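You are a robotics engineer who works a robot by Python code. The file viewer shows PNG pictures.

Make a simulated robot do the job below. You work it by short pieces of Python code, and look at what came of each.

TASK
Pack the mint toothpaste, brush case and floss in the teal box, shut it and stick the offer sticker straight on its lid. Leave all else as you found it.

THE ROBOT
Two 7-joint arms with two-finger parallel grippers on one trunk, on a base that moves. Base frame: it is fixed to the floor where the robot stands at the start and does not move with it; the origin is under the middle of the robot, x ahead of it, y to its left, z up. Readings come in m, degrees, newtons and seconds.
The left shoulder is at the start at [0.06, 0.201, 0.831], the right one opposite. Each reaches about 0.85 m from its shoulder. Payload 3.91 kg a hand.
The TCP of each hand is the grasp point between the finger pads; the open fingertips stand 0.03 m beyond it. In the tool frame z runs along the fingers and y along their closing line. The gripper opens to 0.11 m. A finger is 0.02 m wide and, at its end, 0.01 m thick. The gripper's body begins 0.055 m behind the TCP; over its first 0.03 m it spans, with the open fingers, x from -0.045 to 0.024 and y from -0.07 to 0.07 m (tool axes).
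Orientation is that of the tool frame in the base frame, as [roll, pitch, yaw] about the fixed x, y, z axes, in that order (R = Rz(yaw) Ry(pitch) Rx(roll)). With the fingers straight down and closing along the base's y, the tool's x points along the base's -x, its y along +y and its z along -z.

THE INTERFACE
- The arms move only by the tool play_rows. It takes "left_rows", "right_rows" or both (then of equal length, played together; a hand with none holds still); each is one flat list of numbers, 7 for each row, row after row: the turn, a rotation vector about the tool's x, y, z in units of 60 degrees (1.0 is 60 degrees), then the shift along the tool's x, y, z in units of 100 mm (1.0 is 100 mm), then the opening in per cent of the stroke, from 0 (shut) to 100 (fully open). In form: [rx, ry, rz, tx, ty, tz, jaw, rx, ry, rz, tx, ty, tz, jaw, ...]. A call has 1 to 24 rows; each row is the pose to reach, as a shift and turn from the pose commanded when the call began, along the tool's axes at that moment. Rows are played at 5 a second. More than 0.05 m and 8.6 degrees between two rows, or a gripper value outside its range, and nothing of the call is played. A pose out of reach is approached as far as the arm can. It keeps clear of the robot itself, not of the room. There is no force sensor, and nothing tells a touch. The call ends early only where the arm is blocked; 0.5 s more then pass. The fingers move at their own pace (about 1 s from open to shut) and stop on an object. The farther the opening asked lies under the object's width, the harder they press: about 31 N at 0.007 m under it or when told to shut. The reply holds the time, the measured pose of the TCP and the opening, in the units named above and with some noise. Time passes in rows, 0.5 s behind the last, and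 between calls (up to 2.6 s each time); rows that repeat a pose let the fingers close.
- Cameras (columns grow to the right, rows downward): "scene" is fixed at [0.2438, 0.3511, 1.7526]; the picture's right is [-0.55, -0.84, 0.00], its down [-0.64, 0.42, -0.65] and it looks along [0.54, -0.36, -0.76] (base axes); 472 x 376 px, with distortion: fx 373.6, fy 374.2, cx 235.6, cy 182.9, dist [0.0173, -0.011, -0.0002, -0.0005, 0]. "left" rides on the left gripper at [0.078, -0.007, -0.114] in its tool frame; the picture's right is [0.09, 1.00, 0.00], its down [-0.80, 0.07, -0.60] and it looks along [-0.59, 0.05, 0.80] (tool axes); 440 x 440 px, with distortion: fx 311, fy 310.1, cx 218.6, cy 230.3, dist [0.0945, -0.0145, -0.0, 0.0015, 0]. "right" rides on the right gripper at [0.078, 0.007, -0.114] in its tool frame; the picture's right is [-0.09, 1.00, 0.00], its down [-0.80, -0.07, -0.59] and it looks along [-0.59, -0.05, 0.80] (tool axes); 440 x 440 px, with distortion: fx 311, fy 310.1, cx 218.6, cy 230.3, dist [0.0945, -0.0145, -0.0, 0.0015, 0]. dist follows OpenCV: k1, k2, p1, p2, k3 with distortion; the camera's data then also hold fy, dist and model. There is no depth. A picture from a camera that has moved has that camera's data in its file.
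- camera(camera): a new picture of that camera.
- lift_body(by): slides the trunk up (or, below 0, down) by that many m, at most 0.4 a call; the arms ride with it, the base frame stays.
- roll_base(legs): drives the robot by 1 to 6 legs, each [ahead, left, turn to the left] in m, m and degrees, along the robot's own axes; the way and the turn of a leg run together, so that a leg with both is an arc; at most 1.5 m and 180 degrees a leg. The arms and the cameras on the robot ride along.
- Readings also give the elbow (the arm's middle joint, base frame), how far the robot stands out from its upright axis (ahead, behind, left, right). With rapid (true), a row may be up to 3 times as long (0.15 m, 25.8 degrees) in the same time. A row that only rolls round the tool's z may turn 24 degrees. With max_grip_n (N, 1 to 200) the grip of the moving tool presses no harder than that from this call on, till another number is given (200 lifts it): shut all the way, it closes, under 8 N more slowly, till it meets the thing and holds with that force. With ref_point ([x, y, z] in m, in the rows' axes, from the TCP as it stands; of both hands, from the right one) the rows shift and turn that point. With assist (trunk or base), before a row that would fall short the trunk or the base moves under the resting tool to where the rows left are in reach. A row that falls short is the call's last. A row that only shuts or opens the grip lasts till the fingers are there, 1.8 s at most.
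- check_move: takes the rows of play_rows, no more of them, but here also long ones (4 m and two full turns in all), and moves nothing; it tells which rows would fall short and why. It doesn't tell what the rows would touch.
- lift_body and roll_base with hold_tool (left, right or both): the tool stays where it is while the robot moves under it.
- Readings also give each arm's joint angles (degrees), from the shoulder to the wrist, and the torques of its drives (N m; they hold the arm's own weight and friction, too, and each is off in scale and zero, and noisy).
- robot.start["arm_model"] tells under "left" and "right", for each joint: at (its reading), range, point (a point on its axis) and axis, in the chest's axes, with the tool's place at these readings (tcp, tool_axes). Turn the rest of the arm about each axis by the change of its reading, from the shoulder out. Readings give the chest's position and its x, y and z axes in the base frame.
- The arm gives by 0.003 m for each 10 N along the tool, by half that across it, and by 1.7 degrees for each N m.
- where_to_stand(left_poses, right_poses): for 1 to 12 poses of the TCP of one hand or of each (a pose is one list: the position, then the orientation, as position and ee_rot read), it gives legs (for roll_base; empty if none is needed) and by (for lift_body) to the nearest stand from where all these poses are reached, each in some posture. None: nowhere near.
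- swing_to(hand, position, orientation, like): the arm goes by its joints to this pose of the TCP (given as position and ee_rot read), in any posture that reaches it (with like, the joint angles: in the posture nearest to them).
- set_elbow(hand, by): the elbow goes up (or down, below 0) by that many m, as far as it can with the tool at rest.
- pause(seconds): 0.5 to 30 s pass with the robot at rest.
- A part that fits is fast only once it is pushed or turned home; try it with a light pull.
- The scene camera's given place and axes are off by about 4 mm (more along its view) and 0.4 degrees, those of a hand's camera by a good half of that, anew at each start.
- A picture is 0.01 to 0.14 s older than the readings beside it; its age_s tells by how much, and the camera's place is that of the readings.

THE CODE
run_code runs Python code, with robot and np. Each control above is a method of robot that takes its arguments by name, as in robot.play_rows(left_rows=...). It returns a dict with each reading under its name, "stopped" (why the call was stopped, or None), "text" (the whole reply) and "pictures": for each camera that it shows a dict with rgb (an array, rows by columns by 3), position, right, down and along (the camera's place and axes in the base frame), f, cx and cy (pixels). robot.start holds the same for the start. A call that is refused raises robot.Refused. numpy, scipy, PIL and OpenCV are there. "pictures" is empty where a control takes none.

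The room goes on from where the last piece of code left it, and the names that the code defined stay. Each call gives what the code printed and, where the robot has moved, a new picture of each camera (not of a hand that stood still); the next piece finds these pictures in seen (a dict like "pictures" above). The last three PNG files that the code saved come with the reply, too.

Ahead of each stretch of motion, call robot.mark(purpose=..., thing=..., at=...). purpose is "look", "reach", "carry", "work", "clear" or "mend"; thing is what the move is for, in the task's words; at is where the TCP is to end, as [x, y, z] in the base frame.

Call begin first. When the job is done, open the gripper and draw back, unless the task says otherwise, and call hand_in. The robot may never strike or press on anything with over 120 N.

Request:
begin()

```text
The code runs in /workdir/runs/start0.
time: 0.0
left_position: [0.4082, 0.2849, 1.0172]
left_ee_rot: [-180.0, -0.1, -180.0]
left_opening: 0.11
left_joint angles: [-6.5, 7.7, 3.3, 70.9, -20.8, 104.0, 5.1]
left_joint torques: [-2.73, -6.48, 2.54, -6.76, 0.01, 0.02, 0.06]
left_elbow: [0.1088, 0.3108, 1.148]
right_position: [0.4211, -0.1446, 0.9492]
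right_ee_rot: [-180.0, 0.0, -180.0]
right_opening: 0.11
right_joint angles: [-21.0, 14.8, 4.5, 82.9, -19.2, 91.1, 26.5]
right_joint torques: [-2.48, -7.94, 0.22, -3.86, -0.08, 0.03, 0.02]
right_elbow: [0.1442, -0.2831, 1.1502]
trunk travel left (down, up): [-0.275, 0.315]
robot x, y, heading: [-0.0005, 0.0041, 0.1]
stands out: [0.471, 0.287, 0.378, 0.358]
chest position: [0.0021, -0.0005, 0.8304]
chest axes: [[1.0, 0.0, -0.0015], [0.0, 1.0, -0.0003], [0.0015, 0.0003, 1.0]]
at 0 s; pictures: scene, right, left
```

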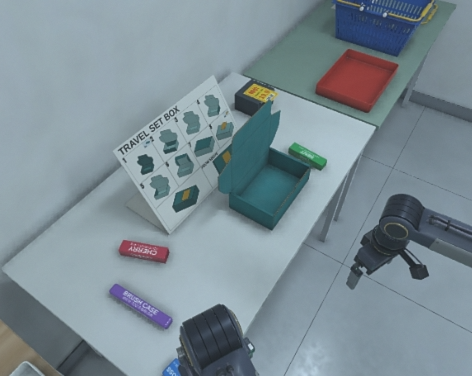

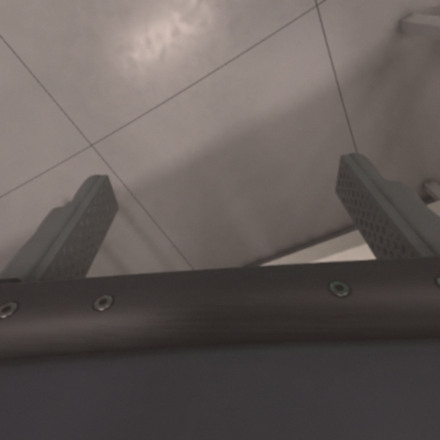

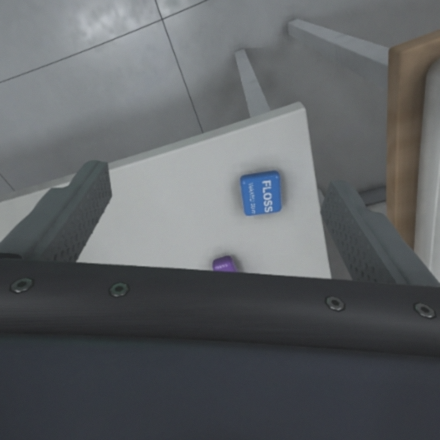

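```python
import cv2, json
from PIL import Image
print(robot.start.keys())
for k,v in robot.start.items():
    if k not in('pictures',): print(k, v)
for k,p in robot.start['pictures'].items():
    print(k,{a:b for a,b in p.items() if a!='rgb'})
im=robot.start['pictures']['scene']['rgb']
def save(im,name,box=None,s=3):
    if box: im=im[box[1]:box[3],box[0]:box[2]]
    Image.fromarray(im).resize((int(im.shape[1]*s),int(im.shape[0]*s)),Image.LANCZOS).save(name)
save(im,'a.png',None,3)
save(im,'b.png',(100,60,340,250),6)
```

```text
dict_keys(['stopped', 'text', 'time', 'left_position', 'left_ee_rot', 'left_opening', 'left_joint angles', 'left_joint torques', 'left_elbow', 'right_position', 'right_ee_rot', 'right_opening', 'right_joint angles', 'right_joint torques', 'right_elbow', 'trunk travel left (down, up)', 'robot x, y, heading', 'stands out', 'chest position', 'chest axes', 'pictures', 'arm_model'])
stopped None
text time: 0.0
left_position: [0.4082, 0.2849, 1.0172]
left_ee_rot: [-180.0, -0.1, -180.0]
left_opening: 0.11
left_joint angles: [-6.5, 7.7, 3.3, 70.9, -20.8, 104.0, 5.1]
left_joint torques: [-2.73, -6.48, 2.54, -6.76, 0.01, 0.02, 0.06]
left_elbow: [0.1088, 0.3108, 1.148]
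right_position: [0.4211, -0.1446, 0.9492]
right_ee_rot: [-180.0, 0.0, -180.0]
right_opening: 0.11
right_joint angles: [-21.0, 14.8, 4.5, 82.9, -19.2, 91.1, 26.5]
right_joint torques: [-2.48, -7.94, 0.22, -3.86, -0.08, 0.03, 0.02]
right_elbow: [0.1442, -0.2831, 1.1502]
trunk travel left (down, up): [-0.275, 0.315]
robot x, y, heading: [-0.0005, 0.0041, 0.1]
stands out: [0.471, 0.287, 0.378, 0.358]
chest position: [0.0021, -0.0005, 0.8304]
chest axes: [[1.0, 0.0, -0.0015], [0.0, 1.0, -0.0003], [0.0015, 0.0003, 1.0]]
time 0.0
left_position [0.4082, 0.2849, 1.0172]
left_ee_rot [-180.0, -0.1, -180.0]
left_opening 0.11
left_joint angles [-6.5, 7.7, 3.3, 70.9, -20.8, 104.0, 5.1]
left_joint torques [-2.73, -6.48, 2.54, -6.76, 0.01, 0.02, 0.06]
left_elbow [0.1088, 0.3108, 1.148]
right_position [0.4211, -0.1446, 0.9492]
right_ee_rot [-180.0, 0.0, -180.0]
right_opening 0.11
right_joint angles [-21.0, 14.8, 4.5, 82.9, -19.2, 91.1, 26.5]
right_joint torques [-2.48, -7.94, 0.22, -3.86, -0.08, 0.03, 0.02]
right_elbow [0.1442, -0.2831, 1.1502]
trunk travel left (down, up) [-0.275, 0.315]
robot x, y, heading [-0.0005, 0.0041, 0.1]
stands out [0.471, 0.287, 0.378, 0.358]
chest position [0.0021, -0.0005, 0.8304]
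chest axes [[1.0, 0.0, -0.0015], [0.0, 1.0, -0.0003], [0.0015, 0.0003, 1.0]]
arm_model {'left': {'at': [-6.48, 7.67, 3.26, 70.87, -20.84, 104.04, 5.06], 'range': [[-129.0, 129.0], [-84.0, 118.0], [-147.0, 147.0], [2.0, 152.0], [-164.0, 164.0], [-115.0, 115.0], [-172.0, 172.0]], 'point': [[0.059, 0.146, -0.1508], [0.0588, 0.2012, 0.0004], [0.0721, 0.2342, 0.0953], [0.1031, 0.3112, 0.3169], [0.1996, 0.3026, 0.3413], [0.4045, 0.2844, 0.3932], [0.4046, 0.2844, 0.3232]], 'axis': [[-0.0014, 0.3426, 0.9395], [0.1134, 0.9335, -0.3403], [-0.1312, -0.3254, -0.9364], [0.1692, 0.9234, -0.3446], [-0.9659, 0.0857, -0.2445], [0.0883, 0.9961, 0.0004], [-0.002, -0.0002, 1.0]], 'slides': [False, False, False, False, False, False, False], 'tcp': [0.4049, 0.2845, 0.1882], 'tool_axes': [[-1.0, 0.0, -0.002], [0.0, 1.0, 0.0002], [0.002, 0.0002, -1.0]]}, 'right': {'at': [-20.98, 14.82, 4.51, 82.95, -19.21, 91.12, 26.54], 'range': [[-129.0, 129.0], [-84.0, 118.0], [-147.0, 147.0], [2.0, 152.0], [-164.0, 164.0], [-115.0, 115.0], [-172.0, 172.0]], 'point': [[0.059, -0.1464, -0.1509], [0.0588, -0.2016, 0.0003], [0.0829, -0.2266, 0.0956], [0.139, -0.2847, 0.3179], [0.2283, -0.2401, 0.3201], [0.4181, -0.1453, 0.3246], [0.4182, -0.1453, 0.2546]], 'axis': [[0.0014, 0.3432, -0.9393], [-0.3586, 0.877, 0.3199], [0.2374, -0.2457, 0.9398], [-0.4284, 0.8418, 0.3283], [0.8944, 0.4467, 0.0215], [-0.4468, 0.8946, -0.0007], [0.0021, 0.0002, -1.0]], 'slides': [False, False, False, False, False, False, False], 'tcp': [0.4185, -0.1453, 0.1196], 'tool_axes': [[-1.0, 0.0, -0.0021], [0.0, 1.0, 0.0002], [0.0021, 0.0002, -1.0]]}}
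scene {'position': array([0.2438, 0.3511, 1.7526]), 'right': array([-0.5488, -0.8359,  0.    ]), 'down': array([-0.6369,  0.4182, -0.6477]), 'along': array([ 0.5414, -0.3555, -0.7619]), 'f': 373.6, 'cx': 235.6, 'cy': 182.9, 'fy': 374.2, 'dist': array([ 0.0173, -0.011 , -0.0002, -0.0005,  0.    ]), 'model': 'radial', 'age_s': 0.1}
right {'position': array([ 0.3438, -0.1384,  1.0629]), 'right': array([ 8.790e-02,  9.961e-01, -4.000e-04]), 'down': array([ 0.8022, -0.0706,  0.5928]), 'along': array([ 0.5905, -0.0524, -0.8053]), 'f': 311.0, 'cx': 218.6, 'cy': 230.3, 'fy': 310.1, 'dist': array([ 0.0945, -0.0145, -0.    ,  0.0015,  0.    ]), 'model': 'radial', 'age_s': 0.032}
left {'position': array([0.3315, 0.2788, 1.1331]), 'right': array([-8.840e-02,  9.961e-01,  2.000e-04]), 'down': array([0.8019, 0.0711, 0.5931]), 'along': array([ 0.5909,  0.0526, -0.8051]), 'f': 311.0, 'cx': 218.6, 'cy': 230.3, 'fy': 310.1, 'dist': array([ 0.0945, -0.0145, -0.    ,  0.0015,  0.    ]), 'model': 'radial', 'age_s': 0.042}
at 0 s; pictures: a.png, b.png
```

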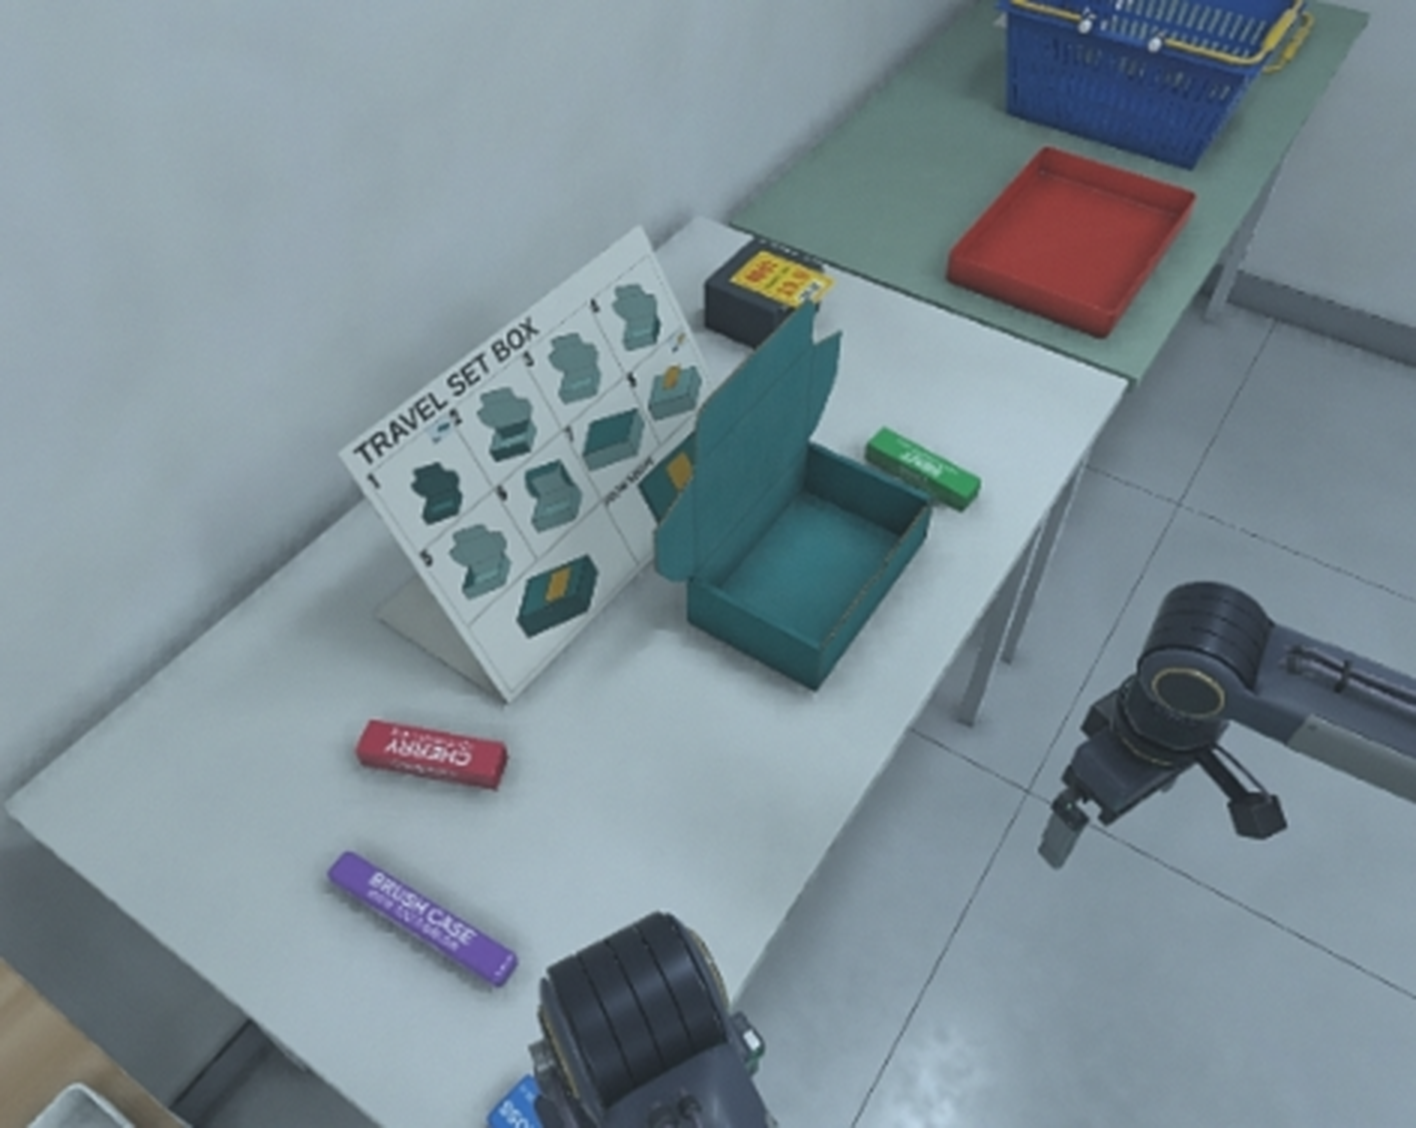

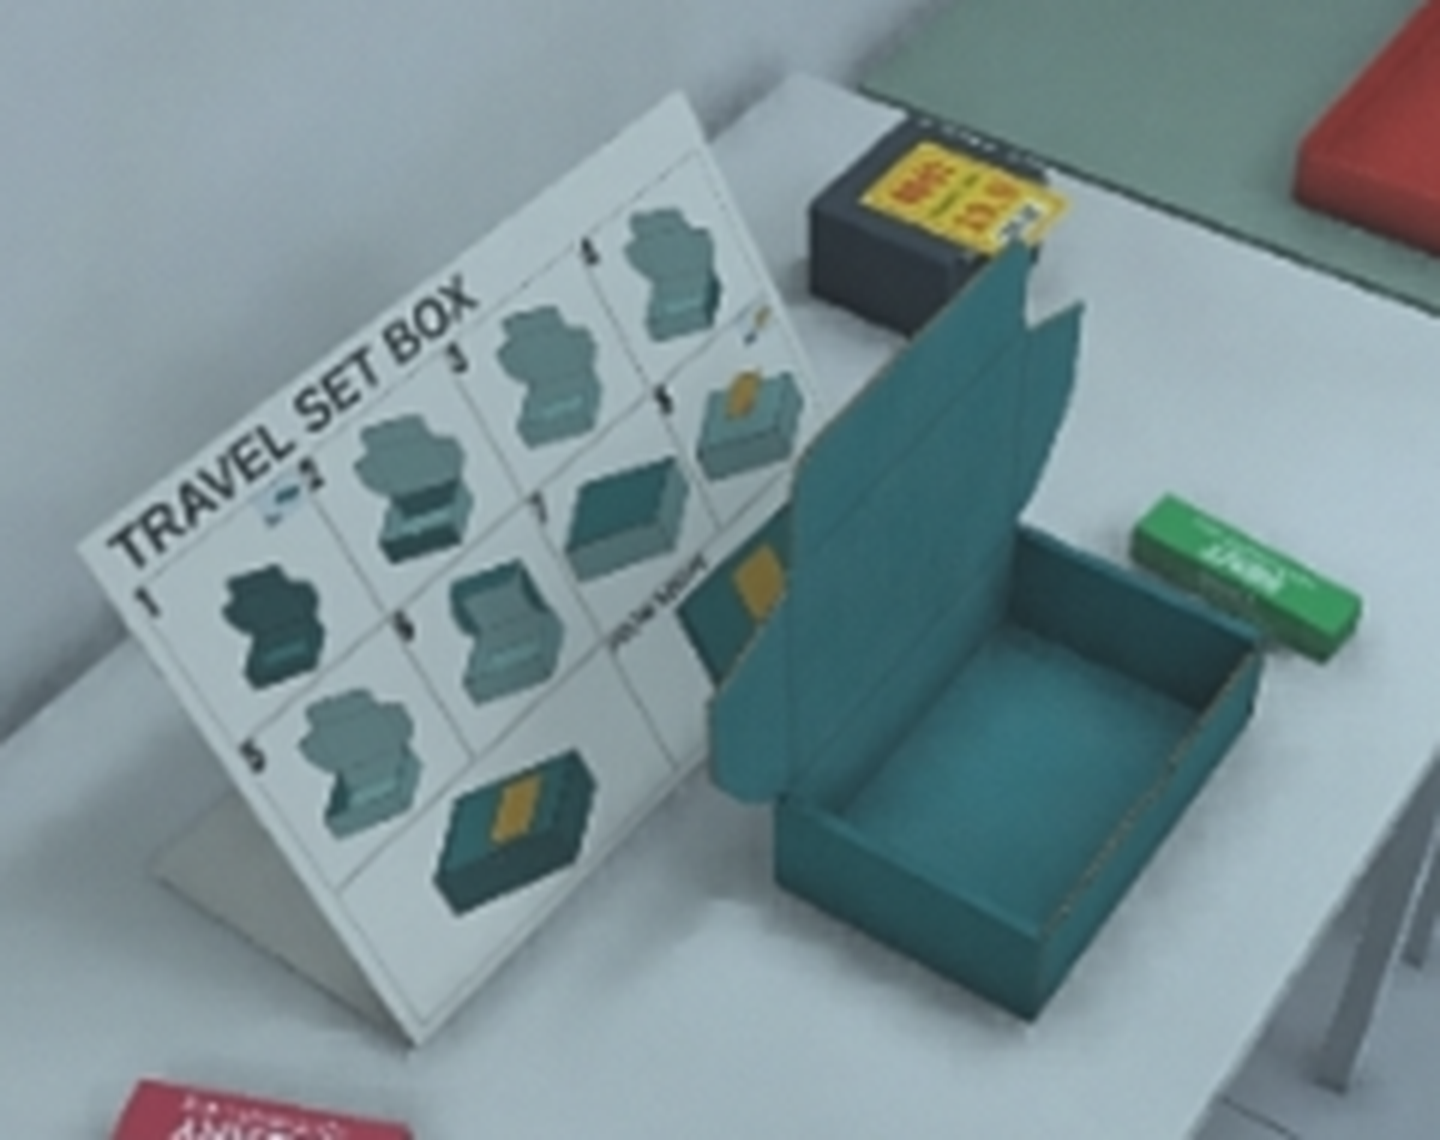

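```python
from scipy.spatial.transform import Rotation as Rot
def avg(cam,n=8):
    ps=[robot.camera(camera=cam)['pictures'][cam] for i in range(n)]
    p=dict(ps[-1]); p['f32']=np.mean([q['rgb'].astype(np.float32) for q in ps],0); p['rgb']=p['f32'].round().clip(0,255).astype(np.uint8)
    for k in('position','right','down','along'): p[k]=np.mean([q[k] for q in ps],0)
    return p
def Kd(p): return np.array([[p['f'],0,p['cx']],[0,p['fy'],p['cy']],[0,0,1]]),np.array(p['dist'],float)
def RM(p):
    M=np.array([p['right'],p['down'],p['along']],float); u,s,vt=np.linalg.svd(M); return u@vt
def ray(p,uv):
    K,d=Kd(p); x=cv2.undistortPointsIter(np.array([[uv]],float),K,d,None,None,(3,50,1e-9))[0,0]
    v=RM(p).T@np.array([x[0],x[1],1]); return v/np.linalg.norm(v)
def onz(p,uv,z):
    v=ray(p,uv); o=np.array(p['position']); return o+v*(z-o[2])/v[2]
def proj(p,P):
    K,d=Kd(p); P=np.atleast_2d(np.array(P,float)); X=(P-p['position'])@RM(p).T
    return cv2.projectPoints(X,np.zeros(3),np.zeros(3),K,d)[0][:,0]
def tri(*obs):
    A=np.zeros((3,3));b=np.zeros(3)
    for p,uv in obs:
        v=ray(p,uv);M=np.eye(3)-np.outer(v,v);A+=M;b+=M@p['position']
    X=np.linalg.solve(A,b); return X,[np.round(proj(p,X)[0]-uv,1) for p,uv in obs]
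def crop(p,name,box,s=6,grid=10,gain=None,pts=None,lines=None):
    im=p['rgb'] if isinstance(p,dict) else p
    x0,y0,x1,y1=box
    c=im[y0:y1,x0:x1].astype(np.float32)
    if gain=='auto':
        lo,hi=np.percentile(c,0.5),np.percentile(c,99.5); c=(c-lo)/(hi-lo)*255
    elif gain: c=c*gain
    c=cv2.resize(c.clip(0,255).astype(np.uint8),None,fx=s,fy=s,interpolation=cv2.INTER_CUBIC)
    f=lambda q:(int(round((q[0]-x0+.5)*s-.5)),int(round((q[1]-y0+.5)*s-.5)))
    if grid:
        for x in range((x0//grid+1)*grid,x1,grid):
            X=f((x,0))[0]; cv2.line(c,(X,0),(X,8),(255,255,0),1); cv2.putText(c,str(x),(X-12,20),0,0.38,(255,255,0),1)
        for y in range((y0//grid+1)*grid,y1,grid):
            Y=f((0,y))[1]; cv2.line(c,(0,Y),(8,Y),(255,255,0),1); cv2.putText(c,str(y),(10,Y+4),0,0.38,(255,255,0),1)
    if pts is not None:
        for q in pts: cv2.drawMarker(c,f(q),(255,0,0),cv2.MARKER_CROSS,9,1)
    if lines is not None:
        for L in lines:
            for a,b in zip(L[:-1],L[1:]): cv2.line(c,f(a),f(b),(255,60,60),1,cv2.LINE_AA)
    Image.fromarray(c).save(name)
np.set_printoptions(precision=4,suppress=True,linewidth=150)
S0=avg('scene',12); L0=avg('left',6); R0=avg('right',4)
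crop(S0,'a.png',(205,85,335,240),8,gain='auto')
crop(S0,'b.png',(105,70,245,240),8,gain='auto')
crop(L0,'c.png',(180,80,360,290),5)
```

```text
at 0 s; pictures: a.png, b.png, c.png
```

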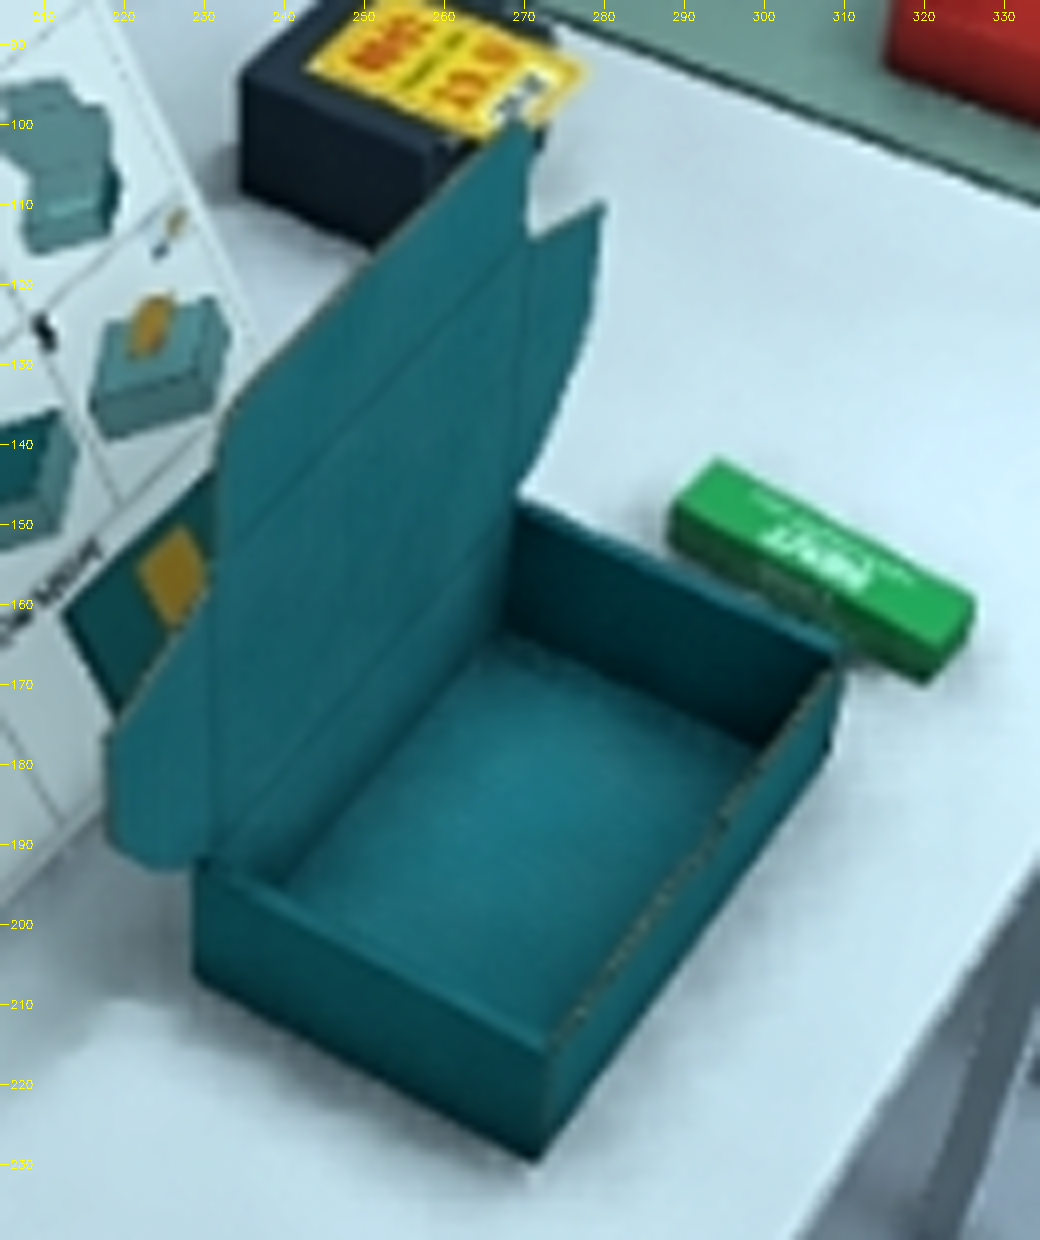

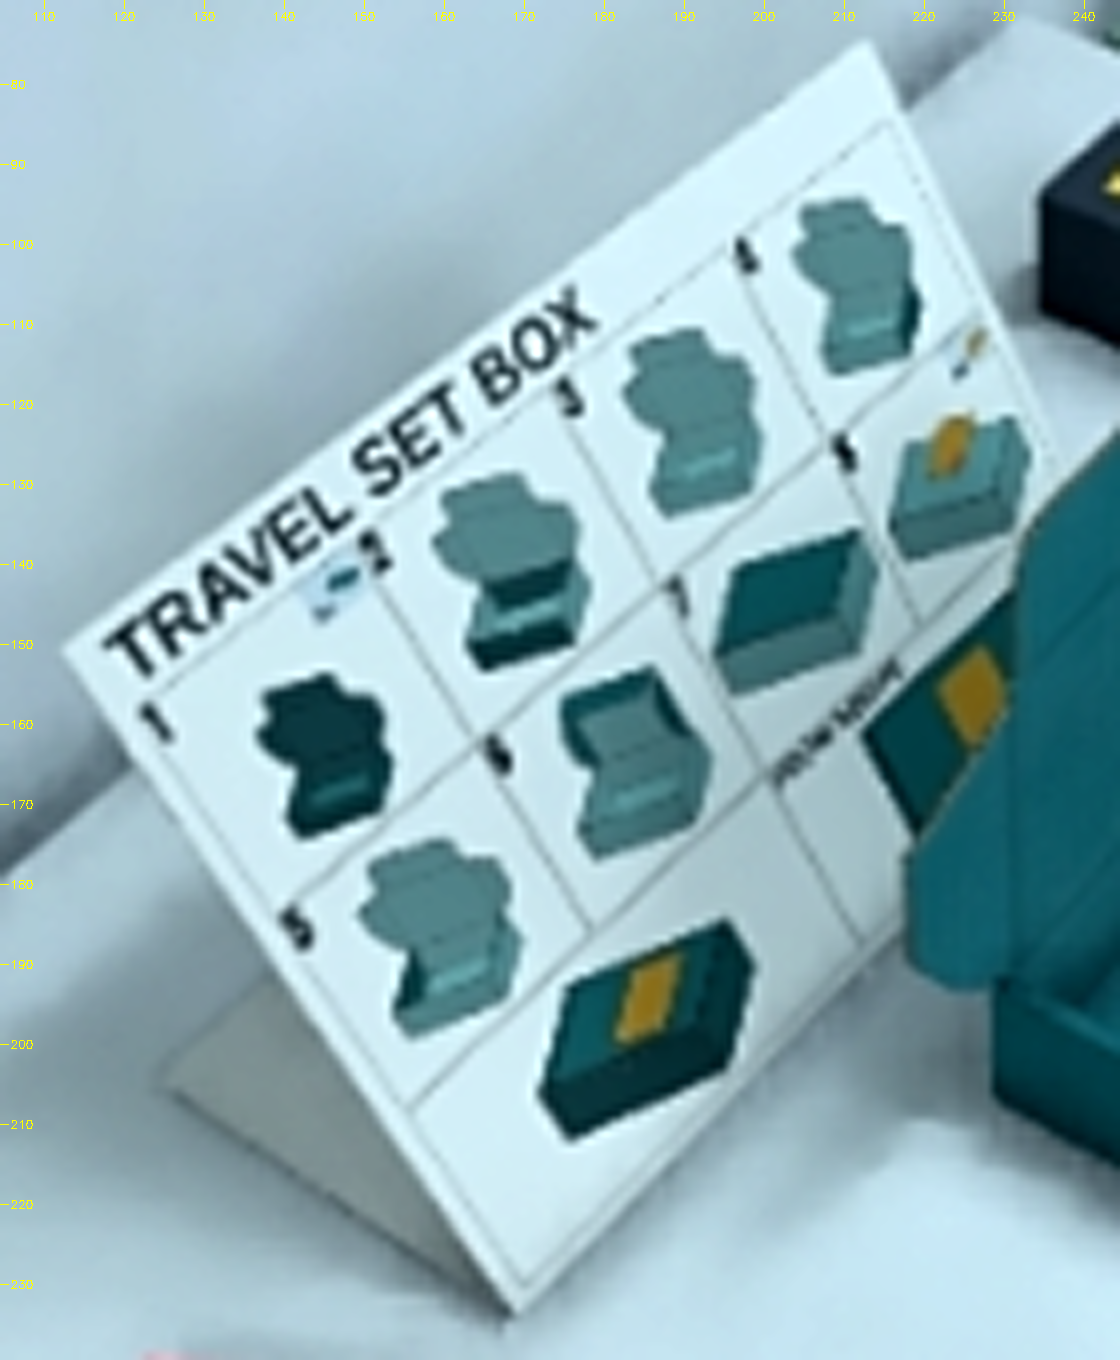

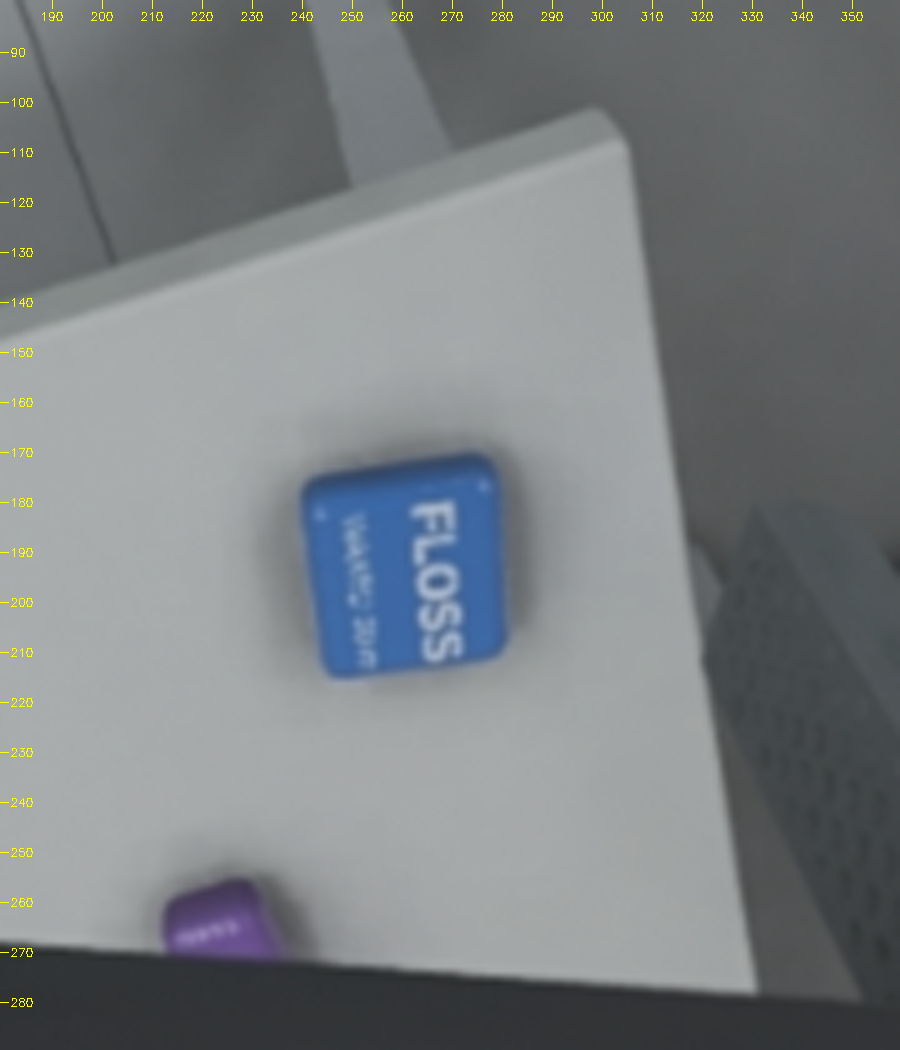

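```python
crop(S0,'a.png',(95,225,205,376),8)
crop(S0,'b.png',(225,65,295,125),14,grid=5)
# table height from common edges
for z in (0.70,0.72,0.74,0.76,0.78):
    a=onz(L0,(305,108),z); b=onz(L0,(180,148),z); c=onz(L0,(331,278),z)
    d=onz(S0,(376,127),z); e=onz(S0,(245,335),z); f=onz(S0,(2,269),z); g=onz(S0,(128,375),z)
    u=(d-e)/np.linalg.norm(d-e); v=(f-g)/np.linalg.norm(f-g)
    print(z,a,b,c,d,e,f,g,np.cross(u,a-e)[2],np.cross(u,b-e)[2],np.cross(v,a-g)[2],np.cross(v,c-g)[2])
```

```text
0.7 [0.4392 0.4027 0.7   ] [0.5074 0.2387 0.7   ] [0.7439 0.5319 0.7   ] [ 0.9248 -0.8058  0.7   ] [0.5205 0.1385 0.7   ] [1.0958 0.6513 0.7   ] [0.6032 0.4452 0.7   ] 0.029252504341911303 0.02745570785859929 0.02412257333796882 0.02567903574247301
0.72 [0.4342 0.397  0.72  ] [0.4993 0.2406 0.72  ] [0.7248 0.5202 0.72  ] [ 0.9118 -0.7838  0.72  ] [0.5152 0.1425 0.72  ] [1.0797 0.6456 0.72  ] [0.5964 0.4434 0.72  ] 0.02567240653346041 0.023958583796780158 0.019777242010189544 0.02126182898617813
0.74 [0.4292 0.3912 0.74  ] [0.4912 0.2424 0.74  ] [0.7058 0.5085 0.74  ] [ 0.8989 -0.7618  0.74  ] [0.51   0.1466 0.74  ] [1.0635 0.6399 0.74  ] [0.5896 0.4416 0.74  ] 0.022092308725009474 0.020461459734961086 0.015431910682410246 0.016844622229883262
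0.76 [0.4243 0.3855 0.76  ] [0.4831 0.2443 0.76  ] [0.6868 0.4968 0.76  ] [ 0.886  -0.7399  0.76  ] [0.5047 0.1506 0.76  ] [1.0473 0.6342 0.76  ] [0.5827 0.4398 0.76  ] 0.018512210916558622 0.016964335673142025 0.011086579354630949 0.012427415473588478
0.78 [0.4193 0.3798 0.78  ] [0.4749 0.2461 0.78  ] [0.6677 0.4851 0.78  ] [ 0.873  -0.7179  0.78  ] [0.4994 0.1546 0.78  ] [1.0311 0.6285 0.78  ] [0.5759 0.438  0.78  ] 0.014932113108107742 0.013467211611322964 0.006741248026851589 0.008010208717293577
at 0 s; pictures: a.png, b.png
```

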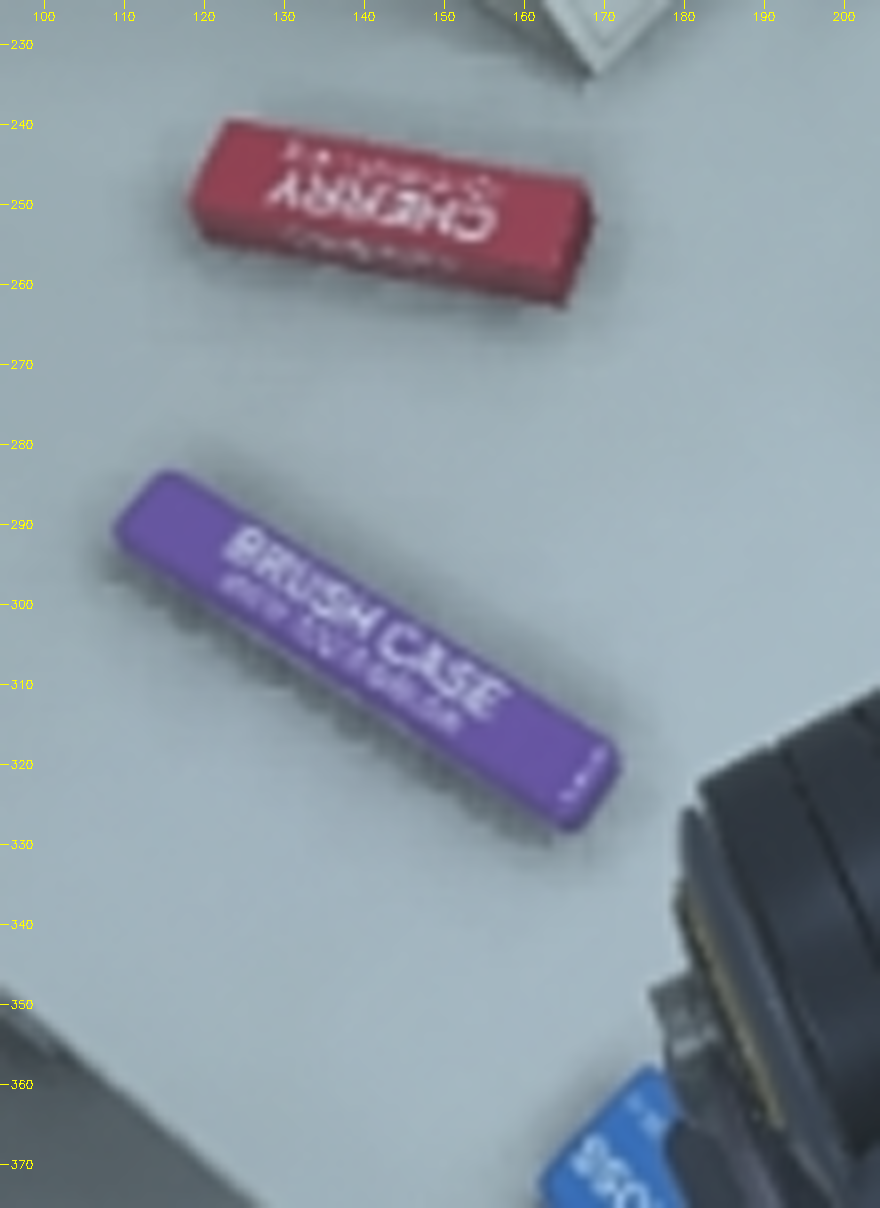

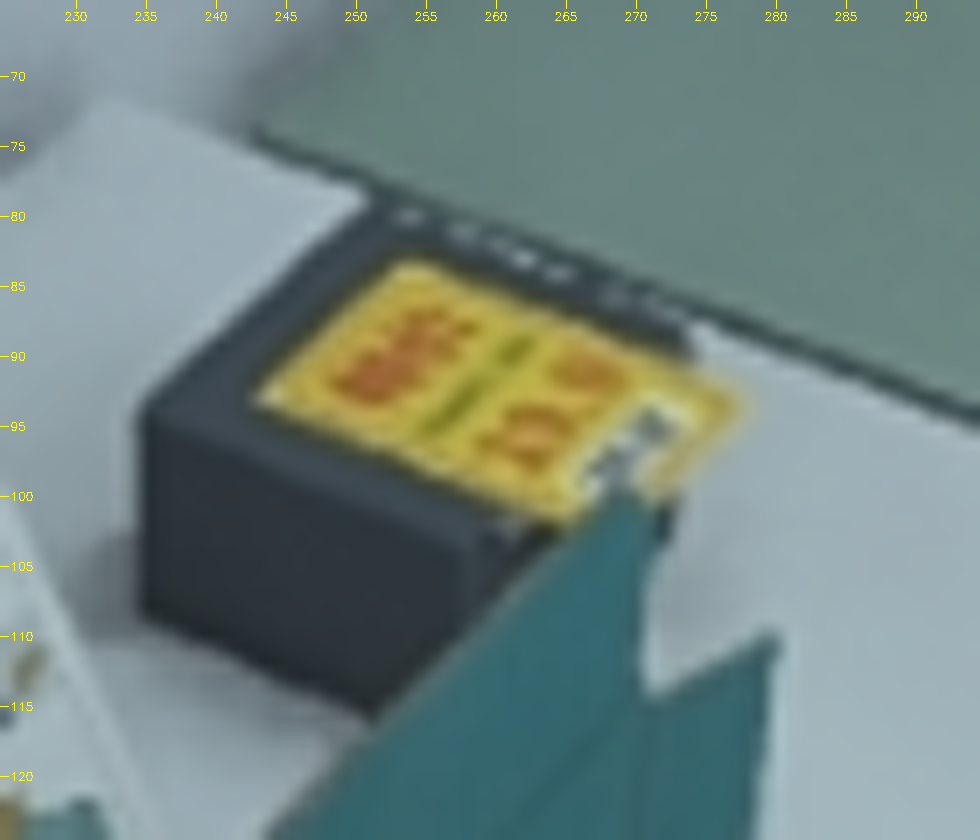

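```python
crop(R0,'a.png',(230,190,440,280),6)
crop(S0,'b.png',(230,100,400,376),4)
```

```text
at 0 s; pictures: a.png, b.png
```

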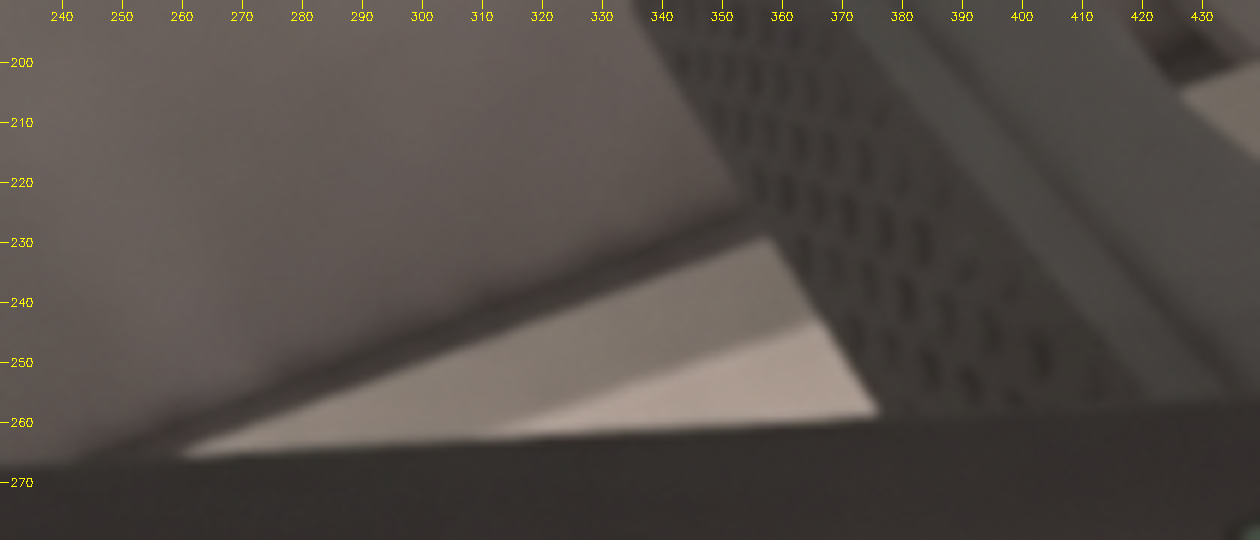

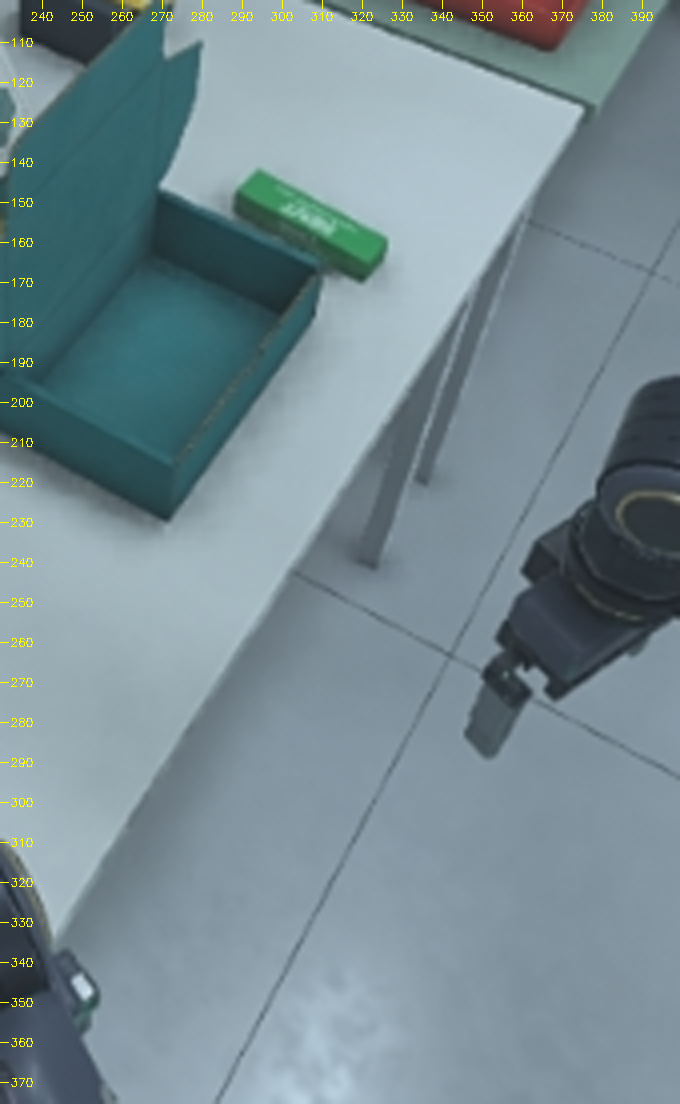

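```python
for z in (0.78,0.80,0.81,0.82,0.83,0.84,0.86):
    a=onz(L0,(305,108),z); b=onz(L0,(180,148),z); r1=onz(R0,(366,243),z); r2=onz(R0,(315,261),z)
    d=onz(S0,(375.5,126.5),z); e=onz(S0,(243,333),z)
    u=(d-e)/np.linalg.norm(d-e)
    print(z,u,[round(np.cross(u,q-e)[2],4) for q in (a,b,r1,r2)],a,d,np.linalg.norm(a-d))
print(proj(S0,[0.4211,-0.1446+0.06,0.9492-0.03]),proj(S0,[0.4211,-0.1446-0.06,0.9492-0.03]))
```

```text
0.78 [ 0.3895 -0.921   0.    ] [np.float64(0.007), np.float64(0.0061), np.float64(0.0141), np.float64(0.0145)] [0.4193 0.3798 0.78  ] [ 0.8762 -0.7184  0.78  ] 1.189495313523356
0.8 [ 0.3895 -0.921   0.    ] [np.float64(0.0036), np.float64(0.0028), np.float64(-0.0022), np.float64(-0.0018)] [0.4143 0.3741 0.8   ] [ 0.8632 -0.6965  0.8   ] 1.1608263021608358
0.81 [ 0.3895 -0.921   0.    ] [np.float64(0.0019), np.float64(0.0011), np.float64(-0.0103), np.float64(-0.0099)] [0.4118 0.3712 0.81  ] [ 0.8567 -0.6855  0.81  ] 1.1464952925992657
0.82 [ 0.3895 -0.921   0.    ] [np.float64(0.0002), np.float64(-0.0006), np.float64(-0.0185), np.float64(-0.0181)] [0.4093 0.3684 0.82  ] [ 0.8502 -0.6745  0.82  ] 1.1321667317996704
0.83 [ 0.3895 -0.921   0.    ] [np.float64(-0.0015), np.float64(-0.0022), np.float64(-0.0266), np.float64(-0.0262)] [0.4069 0.3655 0.83  ] [ 0.8437 -0.6635  0.83  ] 1.1178407139272615
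0.84 [ 0.3895 -0.921   0.    ] [np.float64(-0.0032), np.float64(-0.0039), np.float64(-0.0348), np.float64(-0.0344)] [0.4044 0.3626 0.84  ] [ 0.8372 -0.6525  0.84  ] 1.1035173380199637
0.86 [ 0.3895 -0.921  -0.    ] [np.float64(-0.0066), np.float64(-0.0073), np.float64(-0.051), np.float64(-0.0507)] [0.3994 0.3569 0.86  ] [ 0.8242 -0.6305  0.86  ] 1.0748789345496361
[[348.3752 286.4623]] [[383.6906 261.4633]]
at 0 s; pictures: none, as the robot has not moved
```

```python
ZT=0.792
def P(uv,z,p=None): return onz(p or S0,uv,z)
FLb=P((271.7,229.7),ZT); BLb=P((228.6,206.3),ZT); FRb=P((308.3,178.5),ZT)
print(FLb,BLb,FRb,np.linalg.norm(FLb-BLb),np.linalg.norm(FLb-FRb))
print(np.degrees(np.arctan2(*(BLb-FLb)[1::-1])),np.degrees(np.arctan2(*(FRb-FLb)[1::-1])))
for h in (0.05,0.055,0.06,0.065):
    print(h,proj(S0,[FLb+[0,0,h],BLb+[0,0,h],FRb+[0,0,h],FRb+BLb-FLb+[0,0,h]]).ravel())
for n,uv,z in [('mint',(294,142),.817),('mint',(326.3,160),.817),('mint',(288.3,147.7),.817),('mint',(321,166),.817),('mintb',(320.5,170),ZT),('mintb',(288.3,152.5),ZT),
 ('cherry',(123,239.5),.817),('cherry',(167.5,247),.817),('cherry',(118,250),.817),('cherry',(163,258.5),.817),
 ('brush',(115.5,282.5),.812),('brush',(108,290.5),.812),('brush',(171,318),.812),('brush',(164.5,327),.812),
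 ('card',(169,234),ZT),('card',(124,205),ZT),('disp',(234.5,108.3),ZT),('disp',(251,116),ZT),('tbl',(2,269),ZT),('tbl',(232,71.5),ZT),('tbl',(375.5,126.5),ZT)]:
    print(n,uv,P(uv,z))
for uv in [(240,175.5),(278.5,171),(281.5,210.5),(244.5,216.5)]: print('floss',onz(L0,uv,0.81))
D=P((234.5,108.3),ZT)
for h in (0.05,0.06,0.07,0.08): print(h,proj(S0,D+[0,0,h]))
```

```text
[ 0.7096 -0.0865  0.792 ] [ 0.8566 -0.0244  0.792 ] [ 0.8069 -0.3149  0.792 ] 0.1595180184214615 0.24829109570146538
22.895271534878738 -66.9490205736337
0.05 [272.9467 220.312  228.3707 196.6129 310.5463 168.5497 268.8914 149.6126]
0.055 [273.0762 219.3374 228.3469 195.6091 310.7786 167.5207 268.99   148.5736]
0.06 [273.2065 218.3562 228.323  194.5986 311.0125 166.4853 269.0893 147.5284]
0.065 [273.3378 217.368  228.2989 193.5815 311.2478 165.4434 269.1891 146.4769]
mint (294, 142) [ 0.9548 -0.3688  0.817 ]
mint (326.3, 160) [ 0.823  -0.4052  0.817 ]
mint (288.3, 147.7) [ 0.943  -0.3332  0.817 ]
mint (321, 166) [ 0.8117 -0.3708  0.817 ]
mintb (320.5, 170) [ 0.8136 -0.3759  0.792 ]
mintb (288.3, 152.5) [ 0.9422 -0.336   0.792 ]
cherry (123, 239.5) [0.908  0.3065 0.817 ]
cherry (167.5, 247) [0.8145 0.2099 0.817 ]
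cherry (118, 250) [0.8831 0.3317 0.817 ]
cherry (163, 258.5) [0.7882 0.2369 0.817 ]
brush (115.5, 282.5) [0.796  0.3747 0.812 ]
brush (108, 290.5) [0.7854 0.3996 0.812 ]
brush (171, 318) [0.6281 0.2937 0.812 ]
brush (164.5, 327) [0.6169 0.3173 0.812 ]
card (169, 234) [0.8677 0.1821 0.792 ]
card (124, 205) [1.0452 0.2531 0.792 ]
disp (234.5, 108.3) [ 1.2606 -0.3112  0.792 ]
disp (251, 116) [ 1.1842 -0.3396  0.792 ]
tbl (2, 269) [1.0214 0.6251 0.792 ]
tbl (232, 71.5) [ 1.4854 -0.4448  0.792 ]
tbl (375.5, 126.5) [ 0.8684 -0.7053  0.792 ]
floss [0.4891 0.3173 0.81  ]
floss [0.48   0.3596 0.81  ]
floss [0.5317 0.3741 0.81  ]
floss [0.5444 0.3302 0.81  ]
0.05 [[234.4695  98.1661]]
0.06 [[234.4632  96.0757]]
0.07 [[234.4568  93.9632]]
0.08 [[234.4503  91.8283]]
at 0 s; pictures: none, as the robot has not moved
```

```python
TH=np.radians(22.9); N=np.array([np.cos(TH),np.sin(TH),0]); Lf=np.array([-np.sin(TH),np.cos(TH),0]); UP=np.array([0,0,1.])
TM=np.array([N,Lf,UP])
def T(P): return np.array(P)@TM.T      # base -> table axes
def B(q): return np.array(q,float)@TM  # table axes -> base
def onplane(p,uv,P0,n):
    v=ray(p,uv); o=np.array(p['position']); return o+v*((P0-o)@n)/(v@n)
from scipy.optimize import least_squares
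def boxc(x):
    n0,l0,yaw,W,D,H=x; c,s=np.cos(yaw),np.sin(yaw)
    f=lambda a,b,z:B([n0+c*a-s*b,l0+s*a+c*b,ZT+z])
    return np.array([f(0,W/2,0),f(D,W/2,0),f(0,-W/2,0),f(0,W/2,H),f(D,W/2,H),f(0,-W/2,H),f(D,-W/2,H)])
ob=np.array([(271.7,229.7),(228.6,206.3),(308.3,178.5),(272.8,215.5),(228.8,191.8),(310,166),(269.3,146)])
r=least_squares(lambda x:(proj(S0,boxc(x))-ob).ravel(),[.62,-.48,0,.245,.16,.065]);print(r.x,r.fun)
bx=r.x
for nm,uv,l in [('Lbot',(231.3,192),bx[1]+.112),('Ltop',(231.5,153.5),bx[1]+.112),('Lfl',(232,136),bx[1]+.112),('Rbot',(268.5,146),bx[1]-.112),('Rtop',(270.7,114.5),bx[1]-.112),('Rfl',(270.5,98.5),bx[1]-.112)]:
    print(nm,T(onplane(S0,uv,B([0,l,0]),Lf)))
for uv in [(242.5,93.3),(253.7,83),(278.5,93),(268,104)]: print('st',T(P(uv,0.862)))
for uv in [(234.5,94),(251.5,78.7),(259,103.5),(274.5,88)]: print('dp',T(P(uv,0.860)))
c0=P((169,234),ZT); print(T(c0)); ct=onplane(S0,(112,150.5),c0,Lf); print(T(ct)); print(T(P((213,74),ct[2])))
print('mint',T([0.883,-0.37,0]),'brush',T([.706,.346,0]),'floss',T([.511,.345,0]),'cherry',T([.848,.271,0]))
```

```text
[ 0.6215 -0.4785 -0.0042  0.2432  0.1577  0.0696] [-0.3833 -0.5478  0.2567 -0.3825 -0.606   0.699   0.2564  0.3866 -0.2548  0.4436  0.8401 -0.8226 -0.1337  0.2328]
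Lbot [ 0.7757 -0.3665  0.8564]
Ltop [ 0.7732 -0.3665  1.0253]
Lfl [ 0.771  -0.3665  1.0908]
Rbot [ 0.7761 -0.5905  0.8724]
Rtop [ 0.7786 -0.5905  1.006 ]
Rfl [ 0.7842 -0.5905  1.0641]
st [ 1.0163 -0.7983  0.862 ]
st [ 1.016  -0.8807  0.862 ]
st [ 0.8999 -0.8785  0.862 ]
st [ 0.899  -0.7963  0.862 ]
dp [ 1.0414 -0.7793  0.86  ]
dp [ 1.0408 -0.9034  0.86  ]
dp [ 0.9304 -0.7821  0.86  ]
dp [ 0.9306 -0.9007  0.86  ]
[ 0.8702 -0.1699  0.792 ]
[ 1.0149 -0.1699  1.0651]
[ 1.0008 -0.5964  1.0651]
mint [ 0.6694 -0.6844  0.    ] brush [0.785 0.044 0.   ] floss [0.605 0.119 0.   ] cherry [ 0.8866 -0.0803  0.    ]
at 0 s; pictures: none, as the robot has not moved
```

```python
AM=robot.start['arm_model']
def fk(h,q,allp=False):
    m=AM[h]; R=np.eye(3); t=np.zeros(3); pts=[];axs=[]
    for i in range(7):
        a=np.array(m['axis'][i]); a=a/np.linalg.norm(a); p=np.array(m['point'][i])
        pts.append(R@p+t); axs.append(R@a)
        Ri=Rot.from_rotvec(a*np.radians(q[i]-m['at'][i])).as_matrix()
        t=R@(p-Ri@p)+t; R=R@Ri
    Rt=np.array(m['tool_axes']).T; u,s,vt=np.linalg.svd(Rt); Rt=u@vt
    out=(R@np.array(m['tcp'])+t,R@Rt)
    return out+(np.array(pts),np.array(axs)) if allp else out
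def ik(h,p,R,q0,w=0.002):
    rg=np.array(AM[h]['range']); q0=np.clip(np.array(q0,float),rg[:,0]+1,rg[:,1]-1)
    def f(q):
        a,b=fk(h,q); return np.r_[(a-p)*10,Rot.from_matrix(b@R.T).as_rotvec()*2,w*np.radians(q-q0),0.02*((q-rg.mean(1))/(rg[:,1]-rg[:,0])*2)**5]
    r=least_squares(f,q0,bounds=(rg[:,0],rg[:,1]),max_nfev=60); a,b=fk(h,r.x)
    return r.x,np.linalg.norm(a-p),np.degrees(Rot.from_matrix(b@R.T).magnitude())
def unit(v): v=np.array(v,float); return v/np.linalg.norm(v)
def ori(z,y):
    z=unit(z); y=np.array(y,float); y=unit(y-z*(y@z)); return np.array([np.cross(y,z),y,z]).T
def rz(a): return Rot.from_euler('z',a,degrees=True).as_matrix()
def ry(a): return Rot.from_euler('y',a,degrees=True).as_matrix()
def rx(a): return Rot.from_euler('x',a,degrees=True).as_matrix()
DOWN=ori([0,0,-1],[0,1,0])
for uv in [(231,157.5),(218,176.5),(218,188),(222,192.5),(229,193),(270.7,114.5),(280,110),(279,124),(275,135),(269.5,146)]:
    print(uv,T(onplane(S0,uv,B([.776,0,0]),N))-[0,bx[1],ZT])
tests=[('right','mint',[.669,-.684,.826],rz(-7)@DOWN),('right','mintplace',[.675,-.505,.83],rz(90)@DOWN),
('left','brush',[.785,.044,.826],rz(3)@DOWN),('left','brushplace',[.725,-.478,.83],ry(-20)@rz(-90)@DOWN),
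('left','floss',[.605,.119,.826],rz(-8)@DOWN),('left','flossplace',[.675,-.41,.83],rz(-90)@DOWN),
('right','sticker',[.89,-.84,.868],ry(-70)@rz(90)@DOWN),('right','sticker2',[.89,-.84,.868],ry(-70)@rz(-90)@DOWN),('right','stick',[.63,-.478,.89],ry(-60)@rz(90)@DOWN),
('left','flap0',[.776,-.32,.95],rz(-90)@ry(-55)@DOWN),('left','flap1',[.74,-.39,.95],rz(35)@ry(-55)@DOWN),
('right','flap0',[.776,-.636,.95],rz(90)@ry(-55)@DOWN),('right','flap1',[.74,-.566,.95],rz(-35)@ry(-55)@DOWN)]
for bn,bl,lift in [(.17,-.42,0.05),(.17,-.42,0.18)]:
    print(bn,bl,lift)
    for h,nm,p,R in tests:
        q,e,er=ik(h,np.array(p)-[bn,bl,.83+lift],R,AM[h]['at']); print(' ',h,nm,q.round(0),round(e,4),round(er,1),'elbow',(fk(h,q,True)[2][3]+[bn,bl,.83+lift]).round(2))
```

```text
(231, 157.5) [0.776  0.1107 0.215 ]
(218, 176.5) [0.776 0.174 0.195]
(218, 188) [0.776  0.1769 0.1487]
(222, 192.5) [0.776  0.1591 0.1103]
(229, 193) [0.776  0.1239 0.0716]
(270.7, 114.5) [ 0.776  -0.1068  0.2187]
(280, 110) [ 0.776  -0.1695  0.1945]
(279, 124) [ 0.776  -0.1741  0.1326]
(275, 135) [ 0.776  -0.1526  0.0994]
(269.5, 146) [ 0.776  -0.1192  0.0747]
0.17 -0.42 0.05
  right mint [ -4.  28.  -7.  88. -18.  65.  13.] 0.0 0.0 elbow [ 0.39 -0.71  1.16]
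  right mintplace [-15.  38.   8.  83. -26.  69. -57.] 0.0 0.0 elbow [ 0.43 -0.66  1.15]
  left brush [ 16.  57. -15.  26.  -6.  90. -21.] 0.0 0.0 elbow [ 0.5  -0.08  1.03]
  left brushplace [-27.  50.  12.  74. -44.  59. -34.] 0.0 0.0 elbow [ 0.46 -0.26  1.12]
  left floss [ 30.  27.  -9.  72. -13.  70. -42.] 0.0 0.0 elbow [ 0.36 -0.04  1.14]
  left flossplace [-23.  45.   7.  77. -24.  71. -51.] 0.0 0.0 elbow [ 0.45 -0.22  1.14]
  right sticker [ 16.  41.  -9.  74. -70. -18. -41.] 0.0 0.0 elbow [ 0.44 -0.77  1.1 ]
  right sticker2 [ 14.  41. -13.  74. 110.  20. -39.] 0.0 0.0 elbow [ 0.44 -0.76  1.1 ]
  right stick [ -28.   20.   11.  127. -109.   48.   30.] 0.0 0.0 elbow [ 0.33 -0.68  1.2 ]
  left flap0 [ 18.  50.  43.  53.   3.  79. -80.] 0.0 0.0 elbow [ 0.48 -0.07  1.06]
  left flap1 [-54.  44. -23.  81. -61.  63.  97.] 0.0 0.0 elbow [ 0.37 -0.31  1.17]
  right flap0 [ 27.  52.  46.  42.   0.  93. -85.] 0.0 0.0 elbow [ 0.47 -0.81  1.04]
  right flap1 [-43.  31. -19.  94. -72.  57.  97.] 0.0 0.0 elbow [ 0.35 -0.61  1.19]
0.17 -0.42 0.18
  right mint [  4.  40.  -3.  94. -25.  46.  18.] 0.0 0.0 elbow [ 0.45 -0.73  1.25]
  right mintplace [ -4.  51.  16.  90. -41.  54. -47.] 0.0 0.0 elbow [ 0.49 -0.68  1.22]
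  left brush [ 22.  62.  -6.  38. -14.  73. -18.] 0.0 0.0 elbow [ 0.51 -0.06  1.12]
  left brushplace [-23.  62.  11.  80. -57.  45. -22.] 0.0 0.0 elbow [ 0.5  -0.27  1.2 ]
  left floss [ 40.  38.   0.  78. -20.  53. -37.] 0.0 0.0 elbow [ 0.39 -0.    1.22]
  left flossplace [-13.  57.  16.  83. -39.  57. -41.] 0.0 0.0 elbow [ 0.5  -0.21  1.21]
  right sticker [ 20.  55. -11.  73. -47. -29. -66.] 0.0 0.0 elbow [ 0.49 -0.78  1.16]
  right sticker2 [ 38.  56.  21.  73. -40. -18.  85.] 0.0 0.0 elbow [ 0.45 -0.85  1.13]
  right stick [ -19.   44.   12.  132. -137.   64.   57.] 0.0 0.0 elbow [ 0.45 -0.63  1.26]
  left flap0 [ 26.  60.  47.  63.  -4.  66. -87.] 0.0 0.0 elbow [ 0.49 -0.04  1.13]
  left flap1 [-49.  54. -20.  89. -71.  55. 118.] 0.0 0.0 elbow [ 0.41 -0.35  1.27]
  right flap0 [ 34.  59.  46.  54.  -3.  80. -94.] 0.0 0.0 elbow [ 0.47 -0.83  1.12]
  right flap1 [-37.  43. -18. 102. -88.  49. 123.] 0.0 0.0 elbow [ 0.41 -0.58  1.29]
at 0 s; pictures: none, as the robot has not moved
```

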